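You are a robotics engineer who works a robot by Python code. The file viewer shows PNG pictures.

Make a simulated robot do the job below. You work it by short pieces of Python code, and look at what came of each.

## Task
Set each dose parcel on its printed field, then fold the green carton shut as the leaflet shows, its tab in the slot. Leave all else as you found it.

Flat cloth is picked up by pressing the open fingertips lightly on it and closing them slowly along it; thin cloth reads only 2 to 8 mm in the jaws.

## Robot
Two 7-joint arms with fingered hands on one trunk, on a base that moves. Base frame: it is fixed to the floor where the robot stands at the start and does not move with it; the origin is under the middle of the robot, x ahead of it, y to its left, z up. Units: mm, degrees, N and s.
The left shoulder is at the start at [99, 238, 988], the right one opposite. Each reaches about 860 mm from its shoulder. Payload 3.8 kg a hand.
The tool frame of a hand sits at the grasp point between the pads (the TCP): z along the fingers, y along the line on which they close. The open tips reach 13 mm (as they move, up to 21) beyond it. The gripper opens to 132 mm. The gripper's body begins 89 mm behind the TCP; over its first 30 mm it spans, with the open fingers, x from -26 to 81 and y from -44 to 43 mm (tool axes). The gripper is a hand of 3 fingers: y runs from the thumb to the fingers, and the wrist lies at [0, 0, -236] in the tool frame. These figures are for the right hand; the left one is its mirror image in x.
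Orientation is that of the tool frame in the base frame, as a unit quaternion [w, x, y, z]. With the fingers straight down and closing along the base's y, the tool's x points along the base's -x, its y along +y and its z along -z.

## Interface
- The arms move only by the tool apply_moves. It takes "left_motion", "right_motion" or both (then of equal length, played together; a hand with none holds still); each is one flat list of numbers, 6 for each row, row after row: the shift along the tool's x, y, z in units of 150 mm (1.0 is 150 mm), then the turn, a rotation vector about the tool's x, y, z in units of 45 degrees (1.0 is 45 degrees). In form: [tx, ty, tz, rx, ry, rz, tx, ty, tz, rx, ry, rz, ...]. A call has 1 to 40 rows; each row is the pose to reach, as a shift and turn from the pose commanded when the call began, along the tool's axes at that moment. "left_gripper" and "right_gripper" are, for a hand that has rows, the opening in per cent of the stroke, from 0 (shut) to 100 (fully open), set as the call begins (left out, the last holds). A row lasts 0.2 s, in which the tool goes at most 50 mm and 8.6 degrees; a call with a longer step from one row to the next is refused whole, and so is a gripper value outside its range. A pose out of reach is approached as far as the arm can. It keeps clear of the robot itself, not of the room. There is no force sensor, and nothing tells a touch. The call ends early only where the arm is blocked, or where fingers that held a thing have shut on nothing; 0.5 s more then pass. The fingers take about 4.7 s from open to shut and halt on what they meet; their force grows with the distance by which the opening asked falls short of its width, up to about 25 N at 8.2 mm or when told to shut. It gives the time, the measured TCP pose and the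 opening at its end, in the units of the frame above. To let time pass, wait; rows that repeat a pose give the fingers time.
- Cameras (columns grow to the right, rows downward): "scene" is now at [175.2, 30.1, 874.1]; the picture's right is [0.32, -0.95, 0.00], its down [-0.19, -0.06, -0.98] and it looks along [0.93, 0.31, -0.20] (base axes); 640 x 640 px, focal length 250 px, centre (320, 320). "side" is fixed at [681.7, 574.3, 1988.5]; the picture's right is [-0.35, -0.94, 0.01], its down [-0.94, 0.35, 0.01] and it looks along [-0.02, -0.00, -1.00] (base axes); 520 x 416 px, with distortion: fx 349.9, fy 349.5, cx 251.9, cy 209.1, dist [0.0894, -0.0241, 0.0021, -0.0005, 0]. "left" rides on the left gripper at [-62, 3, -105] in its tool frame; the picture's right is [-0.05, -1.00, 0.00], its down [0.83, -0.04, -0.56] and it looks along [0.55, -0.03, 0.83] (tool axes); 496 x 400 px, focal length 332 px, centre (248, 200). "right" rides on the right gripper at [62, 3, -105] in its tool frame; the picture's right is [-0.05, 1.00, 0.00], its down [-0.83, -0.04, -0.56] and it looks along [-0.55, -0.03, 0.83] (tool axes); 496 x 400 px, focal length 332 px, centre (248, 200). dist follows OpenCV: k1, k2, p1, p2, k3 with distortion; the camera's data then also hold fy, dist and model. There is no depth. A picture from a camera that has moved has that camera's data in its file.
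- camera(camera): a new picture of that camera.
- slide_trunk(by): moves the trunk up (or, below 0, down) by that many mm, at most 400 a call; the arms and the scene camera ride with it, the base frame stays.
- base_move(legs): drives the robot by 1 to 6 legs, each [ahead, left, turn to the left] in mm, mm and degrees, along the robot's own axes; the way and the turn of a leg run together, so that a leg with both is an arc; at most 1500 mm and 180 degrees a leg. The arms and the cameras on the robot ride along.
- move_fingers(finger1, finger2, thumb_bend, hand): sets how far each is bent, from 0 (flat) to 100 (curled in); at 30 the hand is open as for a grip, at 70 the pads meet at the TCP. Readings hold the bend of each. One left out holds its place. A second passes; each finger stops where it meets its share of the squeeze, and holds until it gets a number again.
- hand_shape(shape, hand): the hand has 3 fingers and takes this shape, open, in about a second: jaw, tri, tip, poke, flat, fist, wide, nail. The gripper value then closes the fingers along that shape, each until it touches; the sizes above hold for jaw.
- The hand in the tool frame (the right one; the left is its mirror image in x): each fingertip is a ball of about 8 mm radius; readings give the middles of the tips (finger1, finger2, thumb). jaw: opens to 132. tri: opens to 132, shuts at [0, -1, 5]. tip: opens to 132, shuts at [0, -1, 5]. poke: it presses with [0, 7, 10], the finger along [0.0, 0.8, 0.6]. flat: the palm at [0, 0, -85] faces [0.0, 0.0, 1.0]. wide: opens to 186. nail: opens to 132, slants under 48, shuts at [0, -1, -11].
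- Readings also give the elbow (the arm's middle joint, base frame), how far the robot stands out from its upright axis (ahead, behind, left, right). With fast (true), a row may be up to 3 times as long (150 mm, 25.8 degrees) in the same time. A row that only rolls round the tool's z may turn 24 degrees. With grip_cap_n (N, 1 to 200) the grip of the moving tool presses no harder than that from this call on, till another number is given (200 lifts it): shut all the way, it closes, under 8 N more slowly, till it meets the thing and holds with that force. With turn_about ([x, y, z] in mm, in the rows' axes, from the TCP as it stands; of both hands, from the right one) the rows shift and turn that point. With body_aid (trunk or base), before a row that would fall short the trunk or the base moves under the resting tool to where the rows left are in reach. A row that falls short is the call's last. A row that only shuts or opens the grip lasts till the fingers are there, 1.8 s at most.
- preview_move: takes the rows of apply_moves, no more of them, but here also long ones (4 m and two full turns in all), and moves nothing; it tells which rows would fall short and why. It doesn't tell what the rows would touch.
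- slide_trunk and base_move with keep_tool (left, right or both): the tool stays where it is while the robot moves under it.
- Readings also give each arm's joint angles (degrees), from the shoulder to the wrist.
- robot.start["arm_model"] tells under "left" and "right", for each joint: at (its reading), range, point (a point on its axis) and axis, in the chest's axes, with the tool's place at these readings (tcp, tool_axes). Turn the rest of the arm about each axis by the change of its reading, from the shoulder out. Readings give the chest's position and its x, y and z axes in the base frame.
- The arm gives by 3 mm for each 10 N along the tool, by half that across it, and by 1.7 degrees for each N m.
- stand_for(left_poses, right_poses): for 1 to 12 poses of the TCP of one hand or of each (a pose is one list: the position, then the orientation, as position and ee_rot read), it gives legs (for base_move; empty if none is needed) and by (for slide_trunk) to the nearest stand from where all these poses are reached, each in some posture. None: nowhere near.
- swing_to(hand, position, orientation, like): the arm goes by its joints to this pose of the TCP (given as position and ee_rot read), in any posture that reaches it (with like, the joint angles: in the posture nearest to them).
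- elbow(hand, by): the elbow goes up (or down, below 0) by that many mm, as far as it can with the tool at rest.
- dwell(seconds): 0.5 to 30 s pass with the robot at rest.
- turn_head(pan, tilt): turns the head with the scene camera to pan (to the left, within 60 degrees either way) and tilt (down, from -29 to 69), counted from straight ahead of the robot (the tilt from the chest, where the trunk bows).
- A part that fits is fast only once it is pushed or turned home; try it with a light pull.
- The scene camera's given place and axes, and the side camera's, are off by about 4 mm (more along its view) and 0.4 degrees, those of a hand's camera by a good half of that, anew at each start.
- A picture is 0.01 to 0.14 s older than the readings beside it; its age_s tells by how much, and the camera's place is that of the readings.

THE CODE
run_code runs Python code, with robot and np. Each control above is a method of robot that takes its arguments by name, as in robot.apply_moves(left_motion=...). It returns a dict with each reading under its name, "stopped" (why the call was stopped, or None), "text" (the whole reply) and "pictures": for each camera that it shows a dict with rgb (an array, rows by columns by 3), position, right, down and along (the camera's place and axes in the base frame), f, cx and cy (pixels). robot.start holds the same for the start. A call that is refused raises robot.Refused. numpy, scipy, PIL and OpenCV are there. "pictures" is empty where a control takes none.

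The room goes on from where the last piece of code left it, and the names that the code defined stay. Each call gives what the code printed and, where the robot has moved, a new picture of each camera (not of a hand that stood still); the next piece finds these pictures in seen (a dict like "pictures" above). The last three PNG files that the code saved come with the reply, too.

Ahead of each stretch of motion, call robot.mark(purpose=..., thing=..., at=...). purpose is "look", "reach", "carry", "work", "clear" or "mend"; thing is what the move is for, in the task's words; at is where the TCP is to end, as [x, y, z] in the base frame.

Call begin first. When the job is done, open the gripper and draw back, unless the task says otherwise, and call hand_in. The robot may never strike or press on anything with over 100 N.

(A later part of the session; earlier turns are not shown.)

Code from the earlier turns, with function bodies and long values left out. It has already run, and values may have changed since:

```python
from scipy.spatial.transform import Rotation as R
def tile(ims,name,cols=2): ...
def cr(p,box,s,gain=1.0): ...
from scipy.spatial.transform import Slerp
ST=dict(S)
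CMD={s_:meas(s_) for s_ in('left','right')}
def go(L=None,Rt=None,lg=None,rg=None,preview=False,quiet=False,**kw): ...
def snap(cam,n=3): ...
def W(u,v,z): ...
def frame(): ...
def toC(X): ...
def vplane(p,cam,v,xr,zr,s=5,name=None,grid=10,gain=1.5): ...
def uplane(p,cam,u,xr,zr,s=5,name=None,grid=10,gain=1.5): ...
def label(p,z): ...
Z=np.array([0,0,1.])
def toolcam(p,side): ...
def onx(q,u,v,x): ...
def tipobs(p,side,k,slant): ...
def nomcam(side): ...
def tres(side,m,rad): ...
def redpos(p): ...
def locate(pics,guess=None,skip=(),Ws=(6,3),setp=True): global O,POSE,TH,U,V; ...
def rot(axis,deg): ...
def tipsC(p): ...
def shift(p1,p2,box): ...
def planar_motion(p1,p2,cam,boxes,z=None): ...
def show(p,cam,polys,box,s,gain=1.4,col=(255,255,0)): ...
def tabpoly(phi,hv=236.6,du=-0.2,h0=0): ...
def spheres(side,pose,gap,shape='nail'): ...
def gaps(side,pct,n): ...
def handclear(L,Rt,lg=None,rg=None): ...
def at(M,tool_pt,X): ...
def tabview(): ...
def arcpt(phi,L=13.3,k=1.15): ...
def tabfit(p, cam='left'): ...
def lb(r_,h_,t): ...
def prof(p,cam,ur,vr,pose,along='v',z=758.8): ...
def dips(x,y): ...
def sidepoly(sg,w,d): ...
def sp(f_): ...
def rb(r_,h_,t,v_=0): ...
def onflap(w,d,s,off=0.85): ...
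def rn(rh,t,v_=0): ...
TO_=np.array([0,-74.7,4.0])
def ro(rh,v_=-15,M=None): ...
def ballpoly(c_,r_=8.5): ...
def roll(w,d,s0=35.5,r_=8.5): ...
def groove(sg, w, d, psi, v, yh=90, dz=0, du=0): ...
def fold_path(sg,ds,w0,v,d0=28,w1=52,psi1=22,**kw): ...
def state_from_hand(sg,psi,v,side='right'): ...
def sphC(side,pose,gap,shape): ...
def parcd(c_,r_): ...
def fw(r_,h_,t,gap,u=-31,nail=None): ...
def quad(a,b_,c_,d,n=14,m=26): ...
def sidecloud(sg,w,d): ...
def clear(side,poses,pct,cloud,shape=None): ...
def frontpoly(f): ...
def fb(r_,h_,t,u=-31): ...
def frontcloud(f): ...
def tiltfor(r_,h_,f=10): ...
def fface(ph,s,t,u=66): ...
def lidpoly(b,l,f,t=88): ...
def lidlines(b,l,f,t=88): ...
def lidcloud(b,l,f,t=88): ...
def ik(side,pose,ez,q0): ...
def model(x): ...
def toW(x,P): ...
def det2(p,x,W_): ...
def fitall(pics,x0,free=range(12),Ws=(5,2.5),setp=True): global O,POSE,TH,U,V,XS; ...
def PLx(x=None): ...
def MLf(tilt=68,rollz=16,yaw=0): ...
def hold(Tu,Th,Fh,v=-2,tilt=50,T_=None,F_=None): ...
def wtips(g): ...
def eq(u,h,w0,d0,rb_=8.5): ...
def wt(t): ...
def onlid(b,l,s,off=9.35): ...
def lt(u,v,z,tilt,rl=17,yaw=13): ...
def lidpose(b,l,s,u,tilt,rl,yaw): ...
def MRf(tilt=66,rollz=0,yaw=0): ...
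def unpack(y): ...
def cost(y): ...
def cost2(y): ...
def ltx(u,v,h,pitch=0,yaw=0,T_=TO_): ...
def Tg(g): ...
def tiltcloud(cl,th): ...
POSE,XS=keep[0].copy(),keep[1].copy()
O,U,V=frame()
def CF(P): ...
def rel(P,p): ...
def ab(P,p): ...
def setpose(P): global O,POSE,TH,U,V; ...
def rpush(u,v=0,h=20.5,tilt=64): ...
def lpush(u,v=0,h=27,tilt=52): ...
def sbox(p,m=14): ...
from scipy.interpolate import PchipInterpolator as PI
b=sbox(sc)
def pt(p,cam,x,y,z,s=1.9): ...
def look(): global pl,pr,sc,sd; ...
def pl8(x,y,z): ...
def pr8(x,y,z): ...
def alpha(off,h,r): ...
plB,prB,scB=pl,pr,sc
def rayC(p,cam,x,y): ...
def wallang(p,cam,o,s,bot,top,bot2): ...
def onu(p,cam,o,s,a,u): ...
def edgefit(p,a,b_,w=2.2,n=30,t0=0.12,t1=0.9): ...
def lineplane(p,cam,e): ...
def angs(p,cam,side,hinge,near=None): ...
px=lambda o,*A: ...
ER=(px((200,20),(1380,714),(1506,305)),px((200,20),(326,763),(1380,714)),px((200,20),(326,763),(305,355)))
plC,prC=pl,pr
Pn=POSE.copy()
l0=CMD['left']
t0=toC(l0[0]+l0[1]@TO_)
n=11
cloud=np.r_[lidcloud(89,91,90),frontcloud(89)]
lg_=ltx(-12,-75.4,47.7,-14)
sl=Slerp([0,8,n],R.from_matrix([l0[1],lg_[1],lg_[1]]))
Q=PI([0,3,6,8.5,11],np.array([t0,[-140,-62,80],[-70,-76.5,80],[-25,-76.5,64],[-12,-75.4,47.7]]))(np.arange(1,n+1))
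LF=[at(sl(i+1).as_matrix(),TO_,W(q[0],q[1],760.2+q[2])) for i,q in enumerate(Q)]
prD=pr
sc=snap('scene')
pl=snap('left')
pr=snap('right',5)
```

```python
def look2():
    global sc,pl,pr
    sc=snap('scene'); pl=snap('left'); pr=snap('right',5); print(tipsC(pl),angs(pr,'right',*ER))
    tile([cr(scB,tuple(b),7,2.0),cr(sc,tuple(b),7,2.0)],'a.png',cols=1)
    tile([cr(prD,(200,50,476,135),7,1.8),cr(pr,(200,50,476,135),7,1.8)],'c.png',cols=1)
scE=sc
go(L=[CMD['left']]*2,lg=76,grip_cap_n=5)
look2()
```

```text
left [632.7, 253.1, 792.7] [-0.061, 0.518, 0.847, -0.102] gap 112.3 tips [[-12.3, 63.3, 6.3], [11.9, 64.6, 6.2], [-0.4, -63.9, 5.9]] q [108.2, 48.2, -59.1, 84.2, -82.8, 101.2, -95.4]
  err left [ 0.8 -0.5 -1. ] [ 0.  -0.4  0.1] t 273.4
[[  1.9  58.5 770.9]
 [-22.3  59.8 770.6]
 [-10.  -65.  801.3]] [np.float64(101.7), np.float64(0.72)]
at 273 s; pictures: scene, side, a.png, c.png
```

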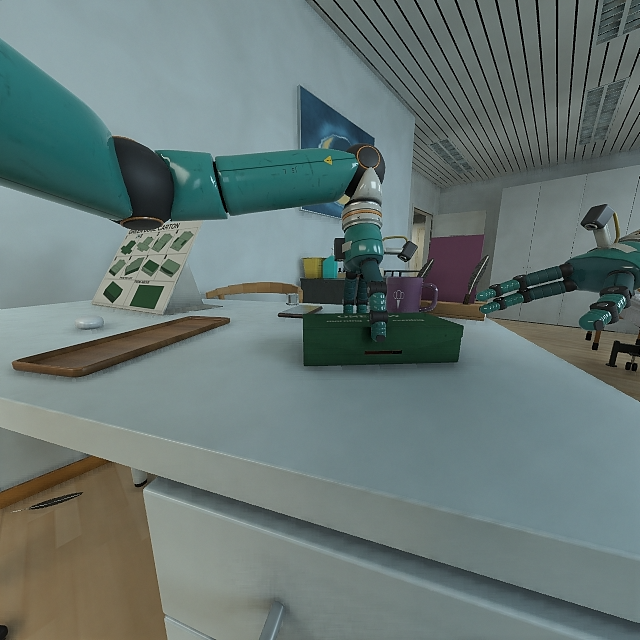

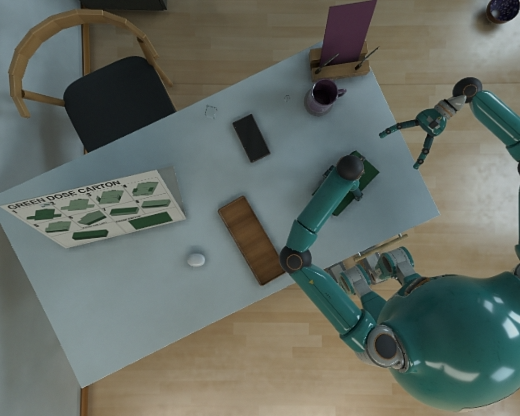

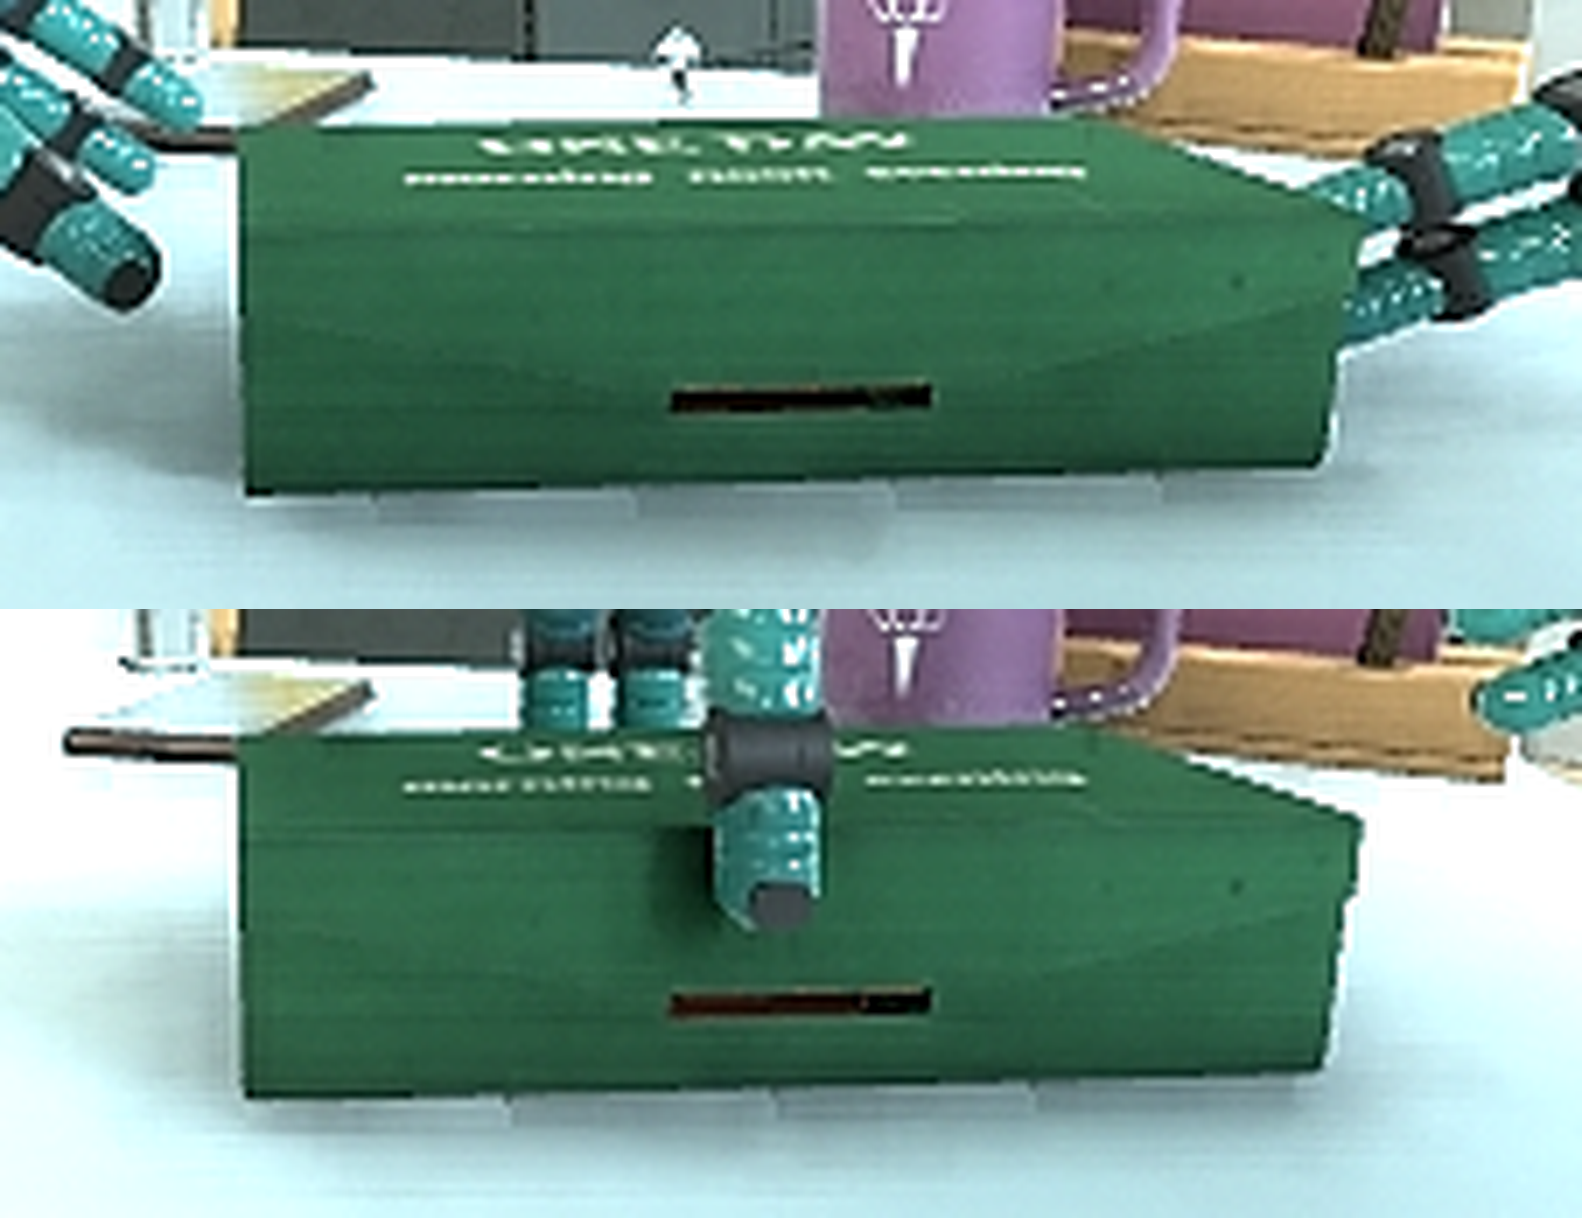

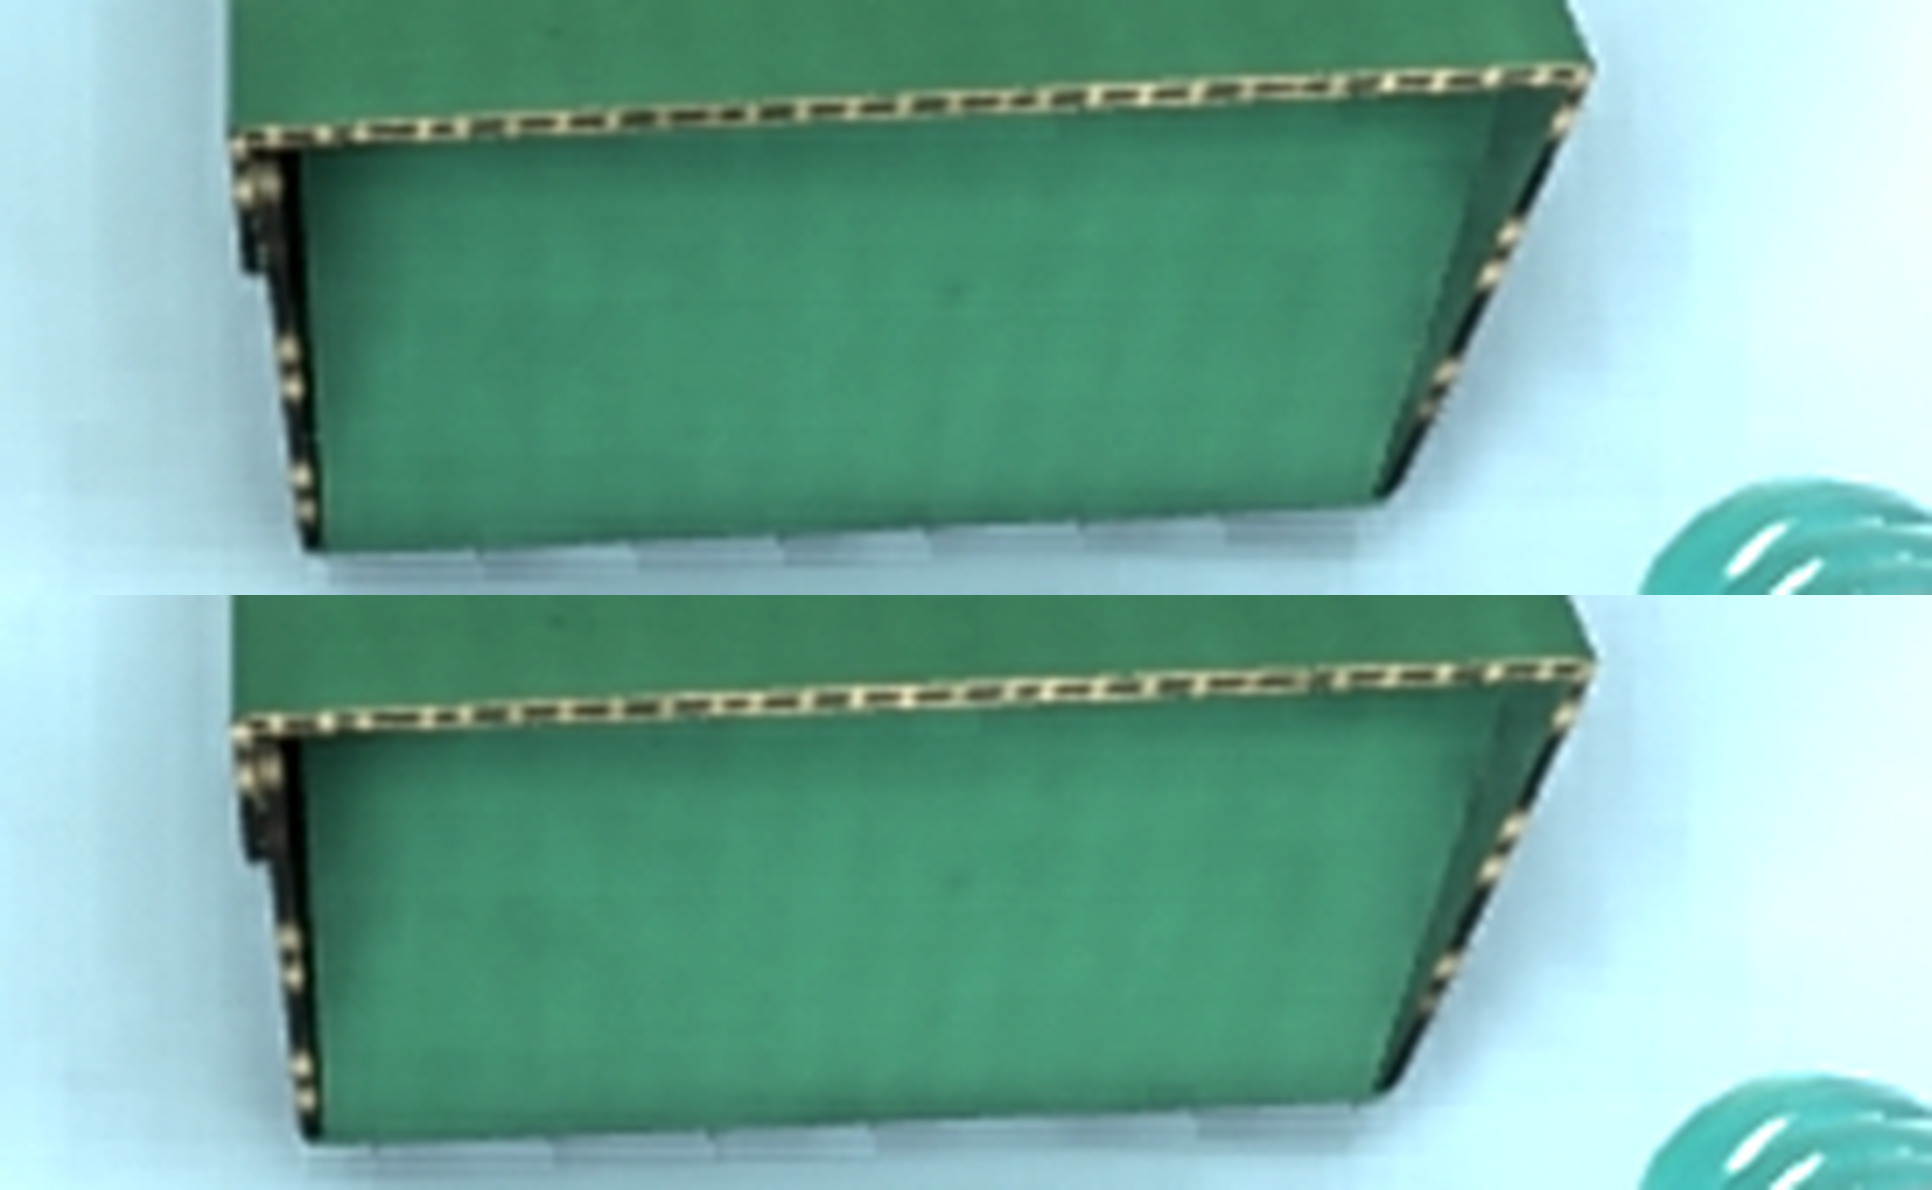

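```python
def ia(e): d=e[1]-e[0]; return np.degrees(np.arctan2(d[0],-d[1]))
EB=px((200,20),(1402,706),(1600,275)); EF=px((200,20),(305,760),(273,490))
def rel_(p):
    s_=ia(edgefit(p,*ER[0])); bk=ia(edgefit(p,*EB,w=1.6)); nr=ia(edgefit(p,*ER[2],w=1.5)); fr=ia(edgefit(p,*EF,w=1.6)); h=ia(edgefit(p,*ER[1]))
    return np.round([bk-s_,nr-fr,h-bk,h-fr,h-s_,h],2).tolist()
for p_ in(prC,prD,pr): print(rel_(p_))
prE=pr; pr=snap('right',5); print(rel_(pr)); print(ST['text'][:400])
```

```text
[6.77, 4.38, 62.88, 94.31, 69.65, 87.38]
[7.0, 5.06, 62.89, 95.56, 69.89, 87.27]
[6.46, 6.48, 62.51, 96.69, 68.98, 87.5]
[6.6, 6.41, 62.52, 96.64, 69.12, 87.5]
time_s: 273.4
left_position: [632.7, 253.1, 792.7]
left_ee_rot: [-0.061, 0.518, 0.847, -0.102]
left_finger_gap: 112.3
left_shape: nail
left_bend: [36.0, 36.0, 36.0]
left_fingertips: [[-12.3, 63.3, 6.3], [11.9, 64.6, 6.2], [-0.4, -63.9, 5.9]]
left_joint angles: [108.2, 48.2, -59.1, 84.2, -82.8, 101.2, -95.4]
left_elbow: [489.7, 501.7, 973.9]
right_position: [681.9, 49.5, 828.9]
right_ee_rot: [-0.45
at 273 s; pictures: none, as the robot has not moved
```

```python
l1=(CMD['left'][0]-1.5*Z,CMD['left'][1])
go(L=[l1]*3,lg=82,grip_cap_n=11)
look2(); print(rel_(pr))
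```

```text
left [632.9, 253.0, 791.7] [-0.06, 0.518, 0.847, -0.101] gap 111.1 tips [[-12.3, 63.3, 6.3], [10.9, 63.2, 5.9], [0.1, -63.0, 5.1]] q [108.2, 48.2, -59.1, 84.0, -82.8, 101.2, -95.5]
  err left [ 1.  -0.6 -0.5] [ 0.1 -0.5  0.1] t 274.2
[[  1.7  58.5 771. ]
 [-21.5  58.5 771.4]
 [-10.7 -64.  801.8]] [np.float64(101.97), np.float64(1.25)]
[6.51, 4.2, 62.61, 93.85, 69.12, 87.67]
at 274 s; pictures: scene, side, a.png, c.png
```

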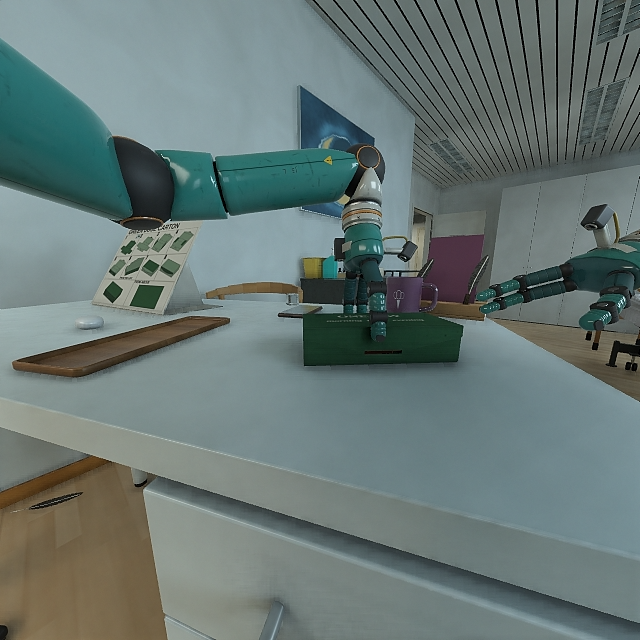

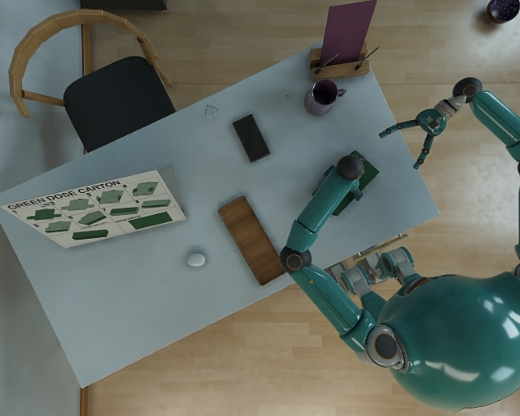

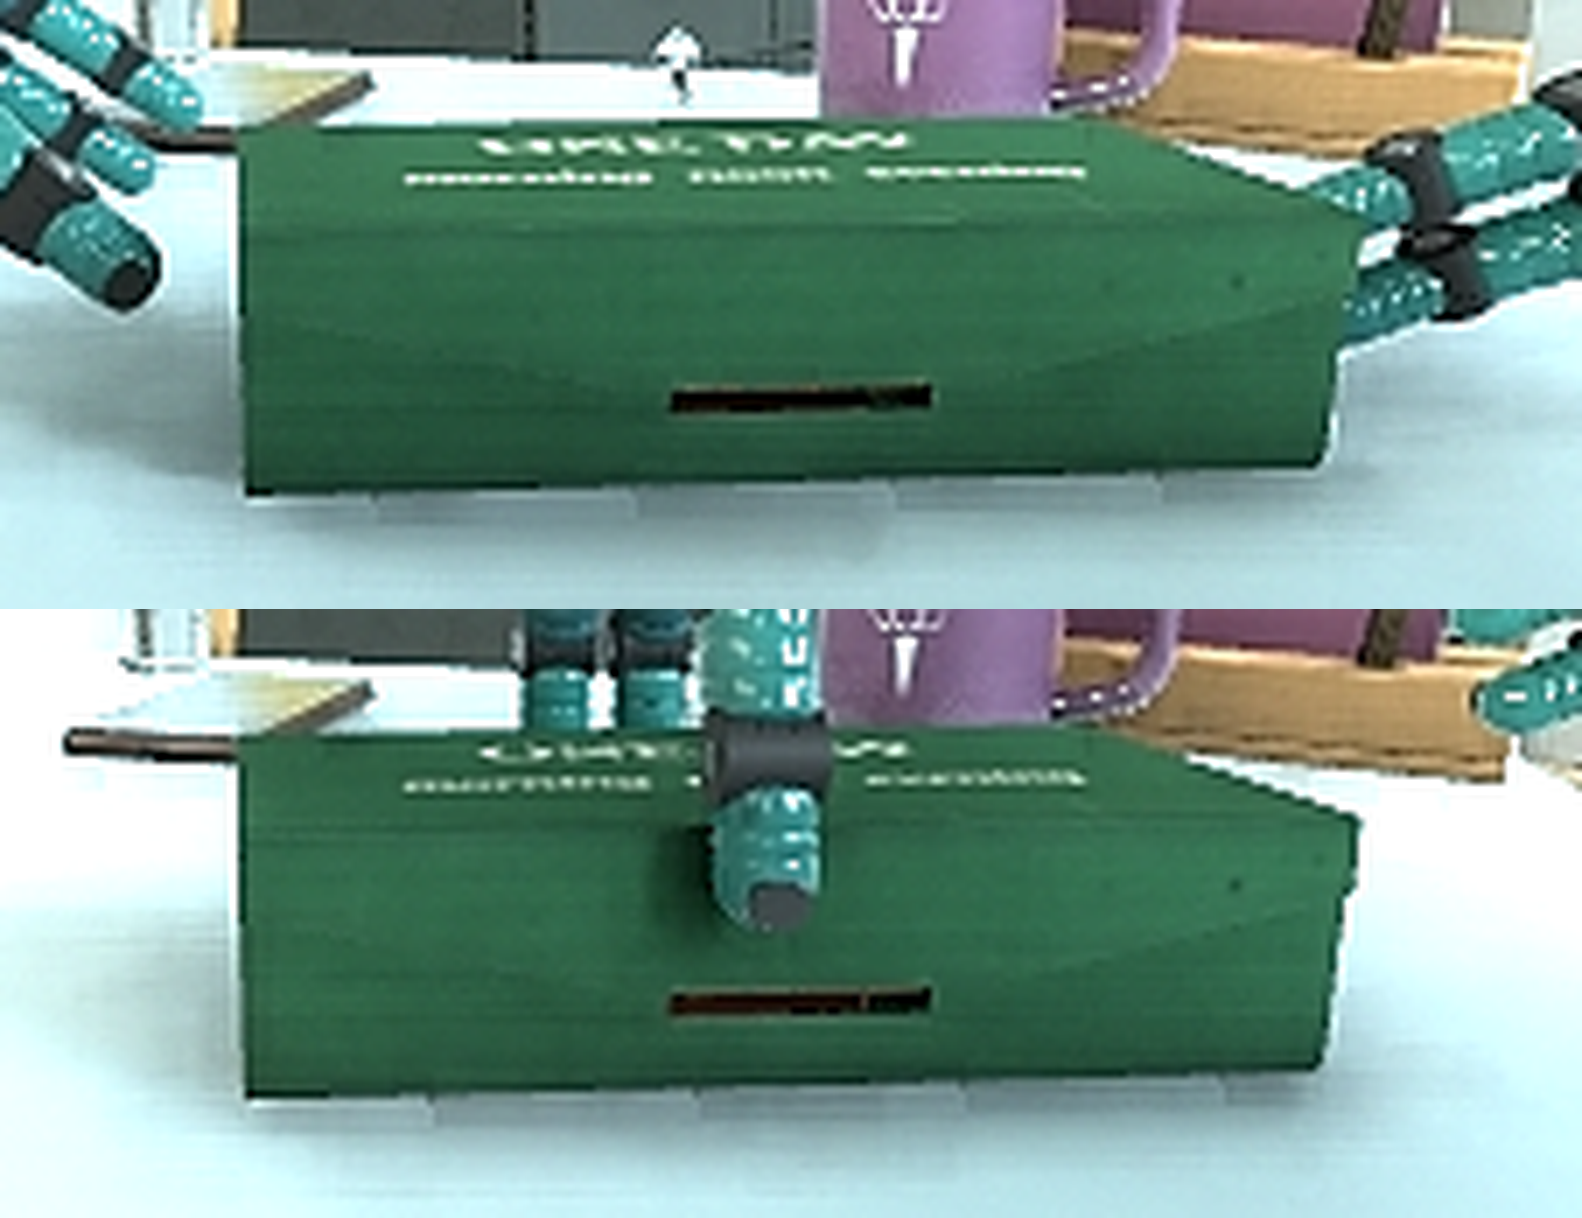

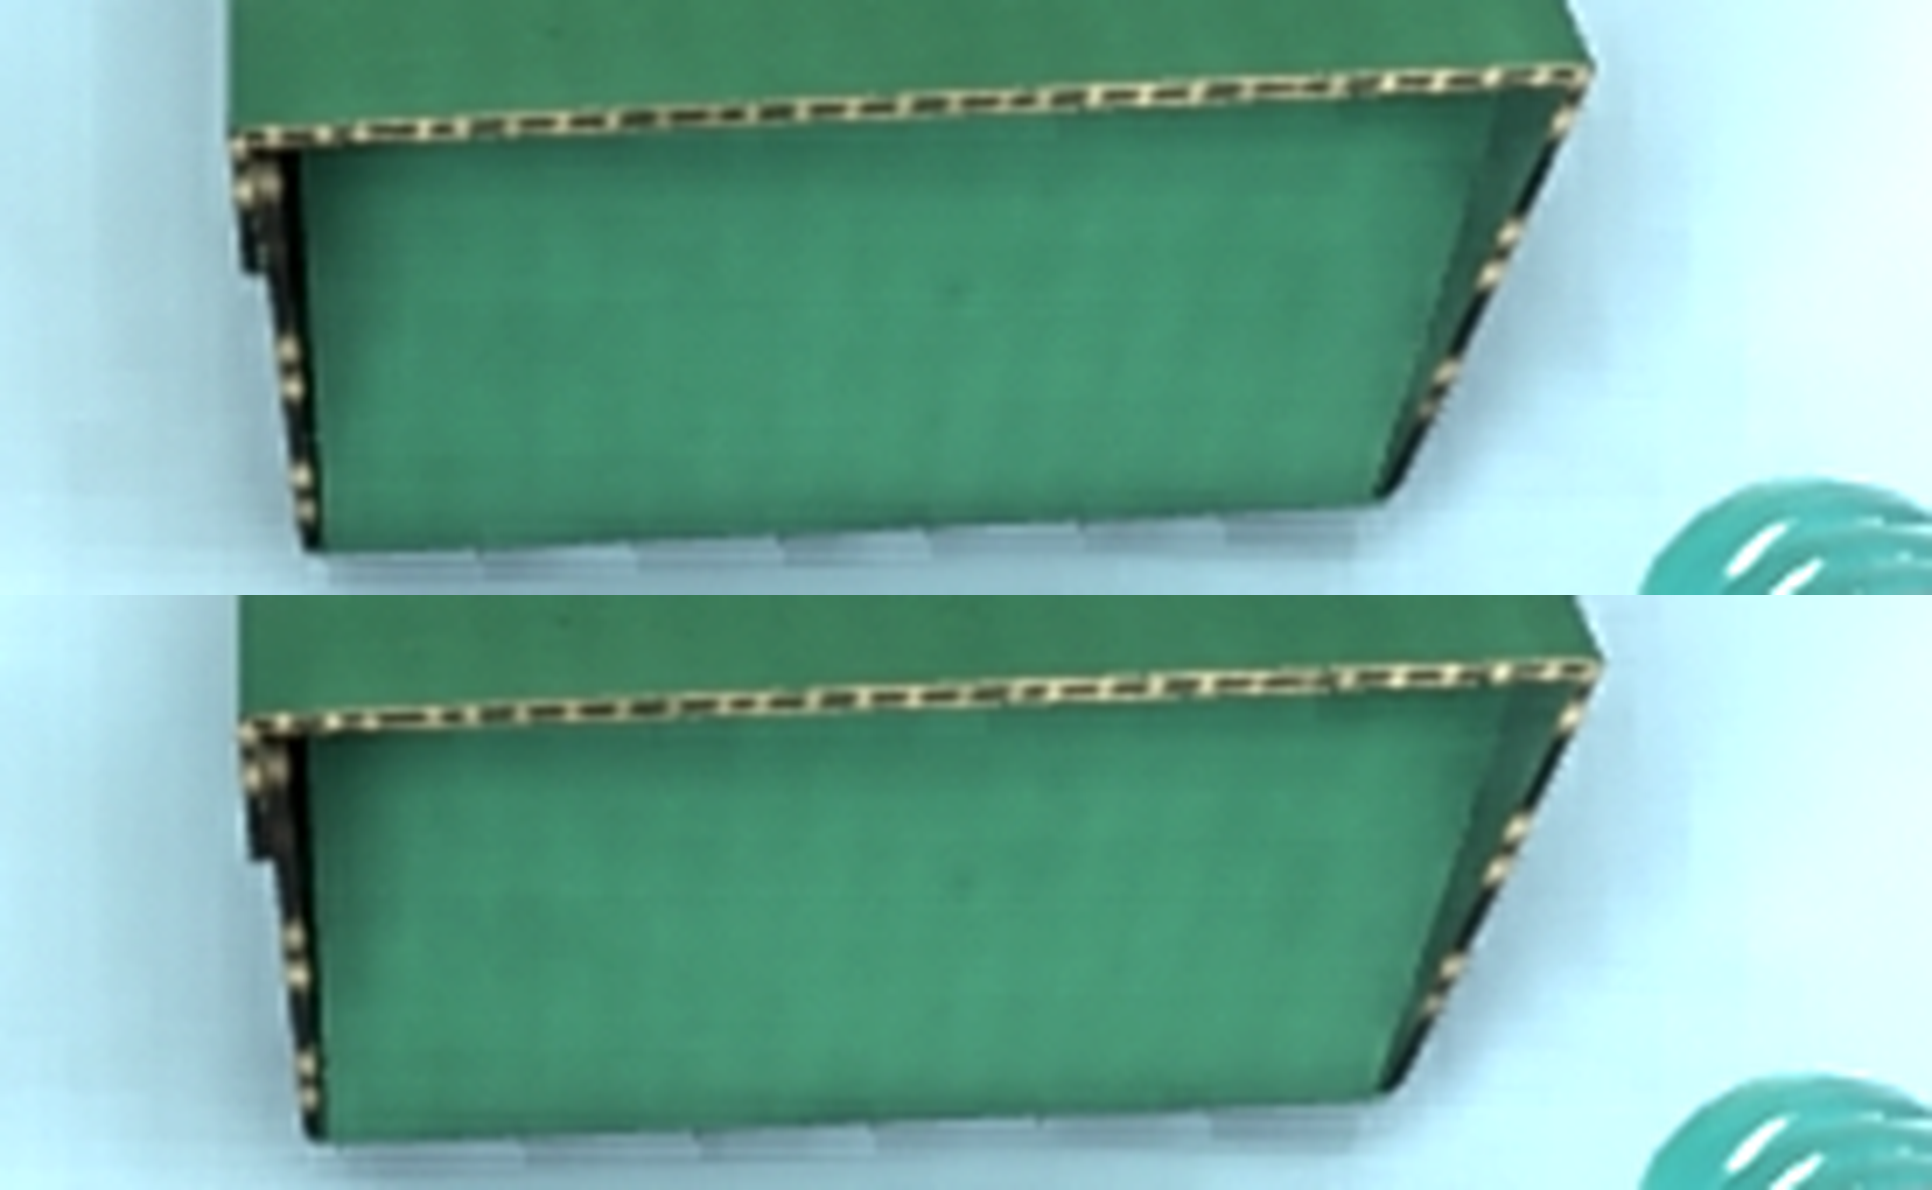

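```python
prF=pr
go(L=[l1],lg=92,quiet=True)
look2(); print(rel_(pr))
```

```text
err left [ 1.  -0.6 -0.8] [-0.1 -0.3  0.1] t 275.5
[[  2.   64.1 771.1]
 [-22.3  64.4 769.6]
 [-10.6 -69.5 804.4]] [np.float64(102.91), np.float64(0.46)]
[6.64, 3.71, 62.63, 93.9, 69.27, 87.31]
at 275 s; pictures: scene, left, side, a.png, c.png
```

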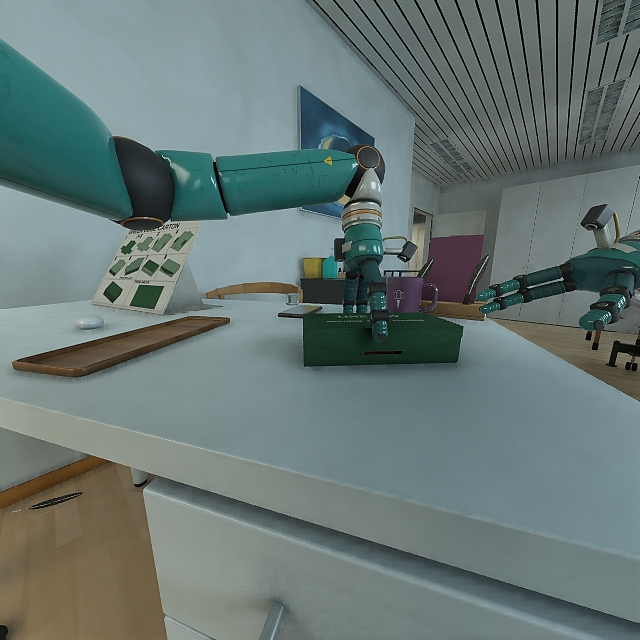

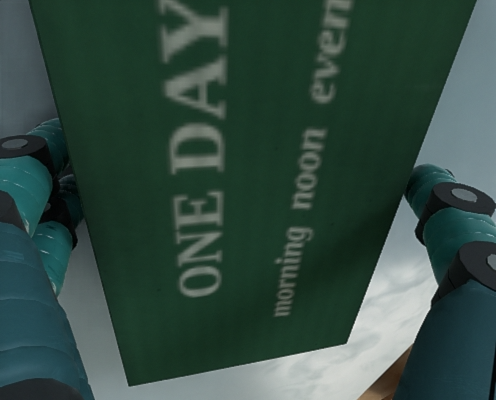

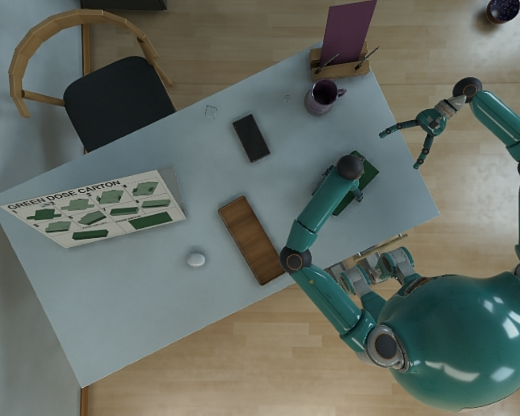

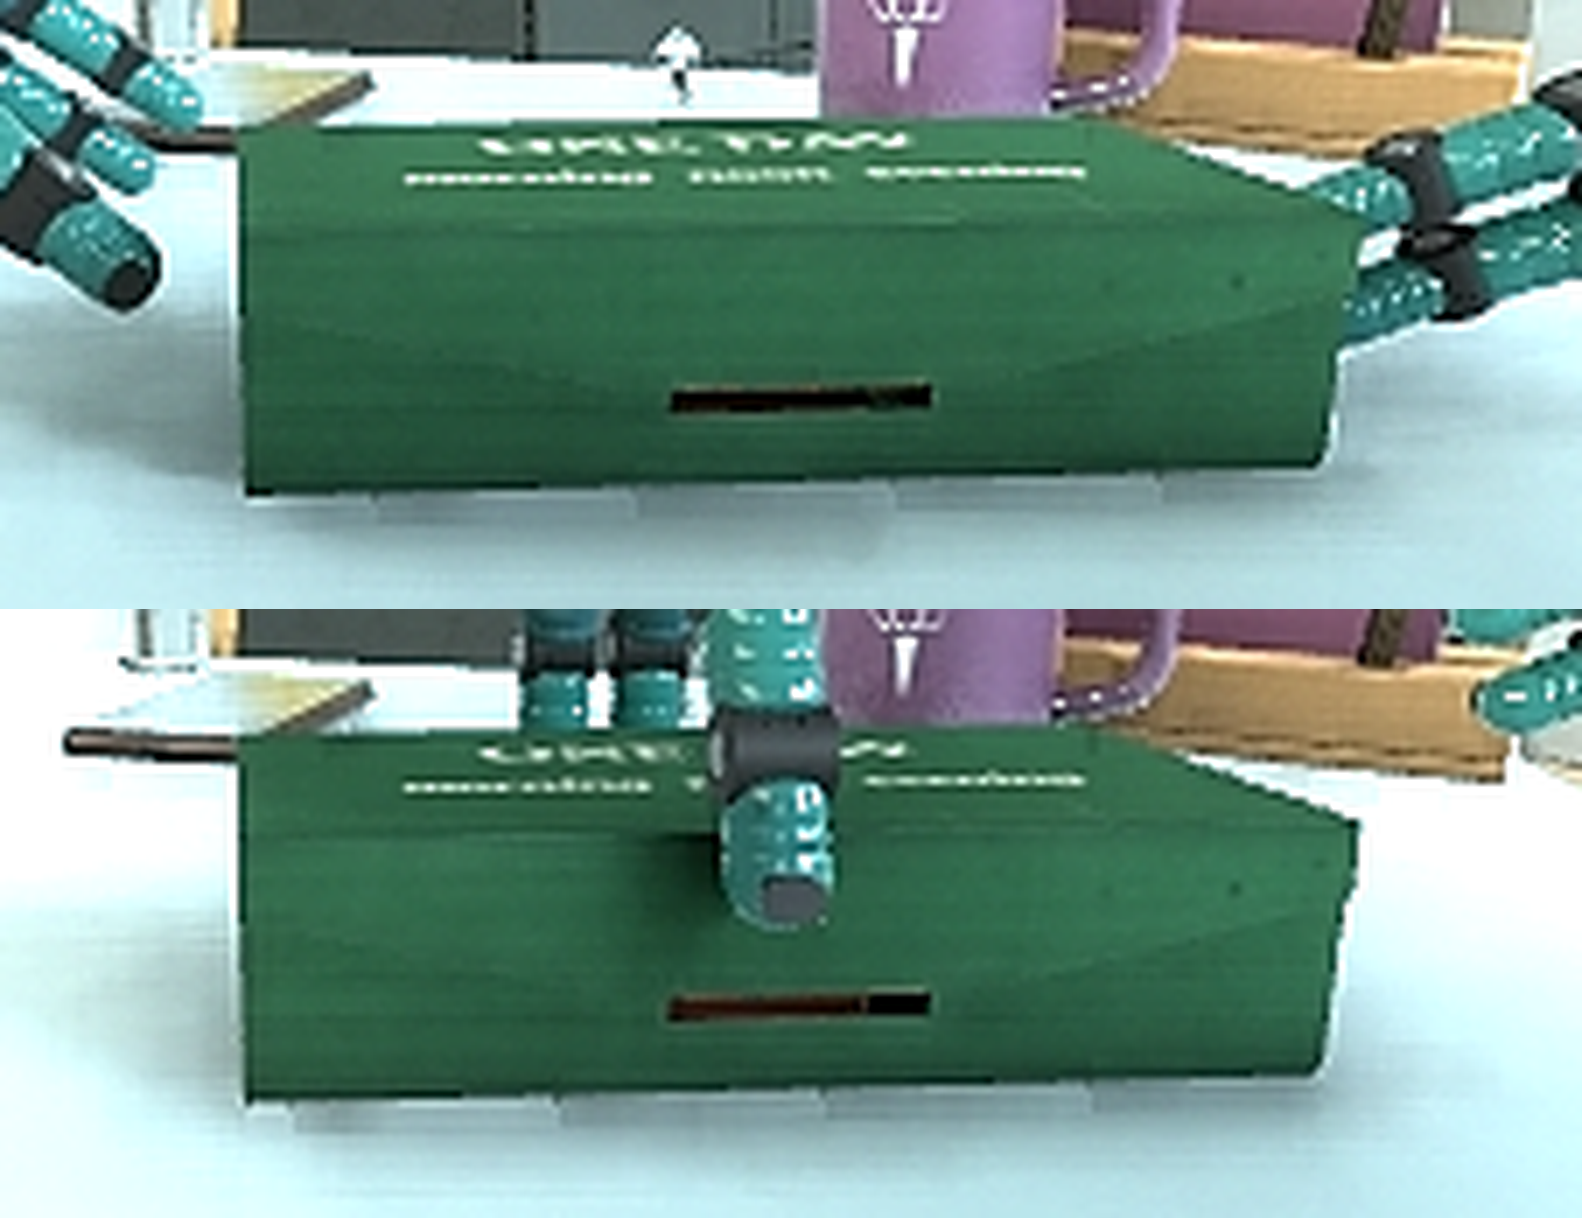

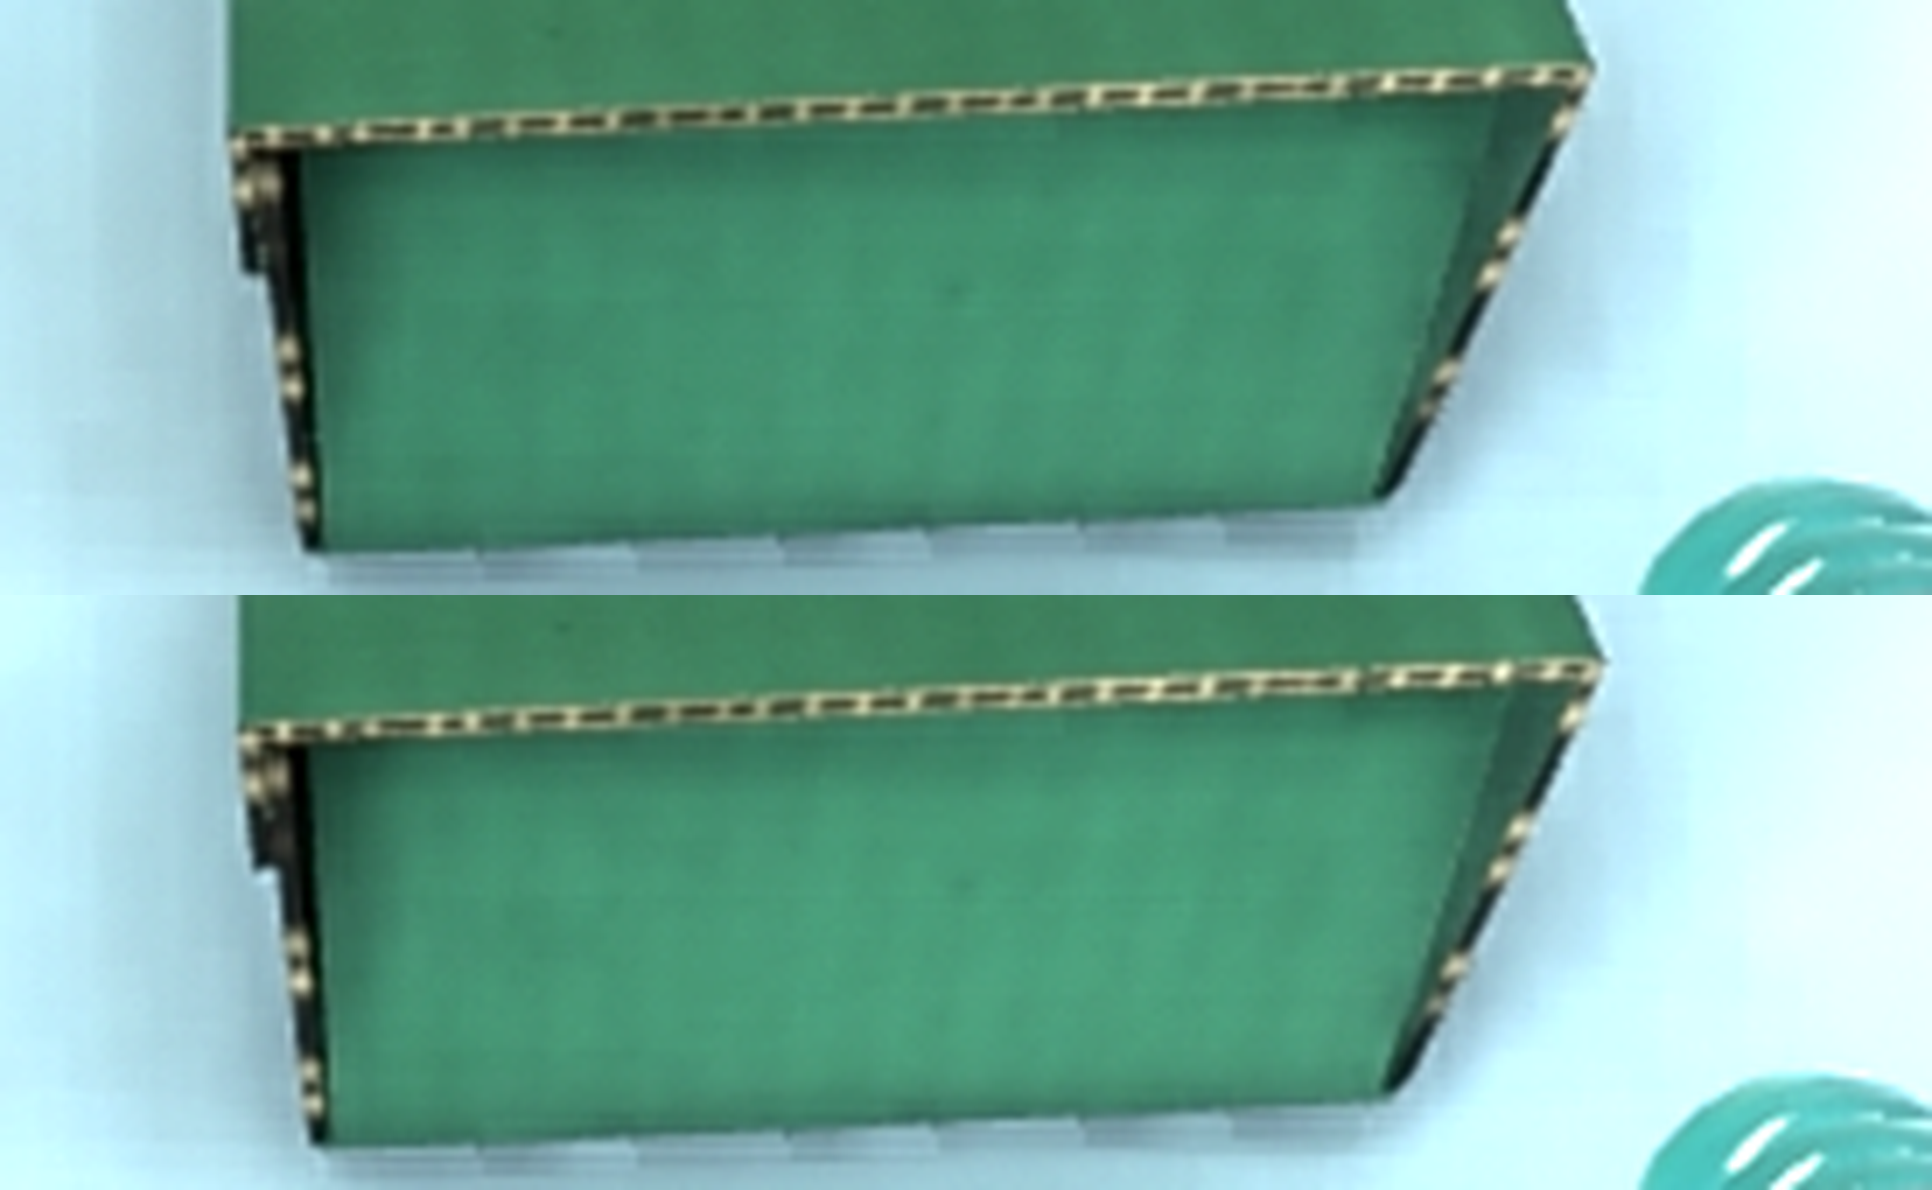

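```python
Tt=np.array(ST['left_fingertips'][2]); print(Tt, toC(CMD['left'][0]+CMD['left'][1]@Tt))
def th_(v,z,u=-6): return ltx(u,v,z-760.2,-14,0,Tt)
LG=[th_(-69,816,-11),th_(-60,825,-10),th_(-38,827,-8),th_(-20,824),th_(-16,818),th_(-16,813.3)]
clear('left',LG,None,cloud)
LG+=[th_(-14,813.2),th_(-10,813.2)]
robot.mark(purpose='mend',thing='green carton (end walls pressed too far in)',at=LG[-1][0].round(0).tolist())
go(L=LG)
prG=pr
look2(); print(rel_(pr))
```

```text
[  0.1 -69.6   4. ] [-12.1 -70.5 805.2]
0: p21 c6.2f2dT z14 | 1: p31 c8.8thdT z23 | 2: p30 c9.7thdT z25 | 3: p27 c6.7thdT z22 | 4: p21 c0.7thdT z16 | 5: p17 c-4.0thdT z12
left [690.3, 273.7, 800.7] [-0.063, 0.519, 0.846, -0.105] gap 122.2 tips [[-12.7, 68.5, 4.8], [11.8, 68.7, 6.0], [-0.1, -71.9, 2.6]] q [112.3, 43.8, -60.2, 65.3, -84.6, 103.8, -108.6]
  err left [ 1.8 -1.9  0.5] [-0.2 -0.  -0. ] t 277.5
[[  8.9 123.9 779.8]
 [-15.6 123.8 778.6]
 [ -3.8 -11.8 816.1]] [np.float64(104.44), np.float64(-4.01)]
[1.68, 0.87, 68.36, 95.92, 70.04, 87.54]
at 277 s; pictures: scene, left, side, a.png, c.png
```

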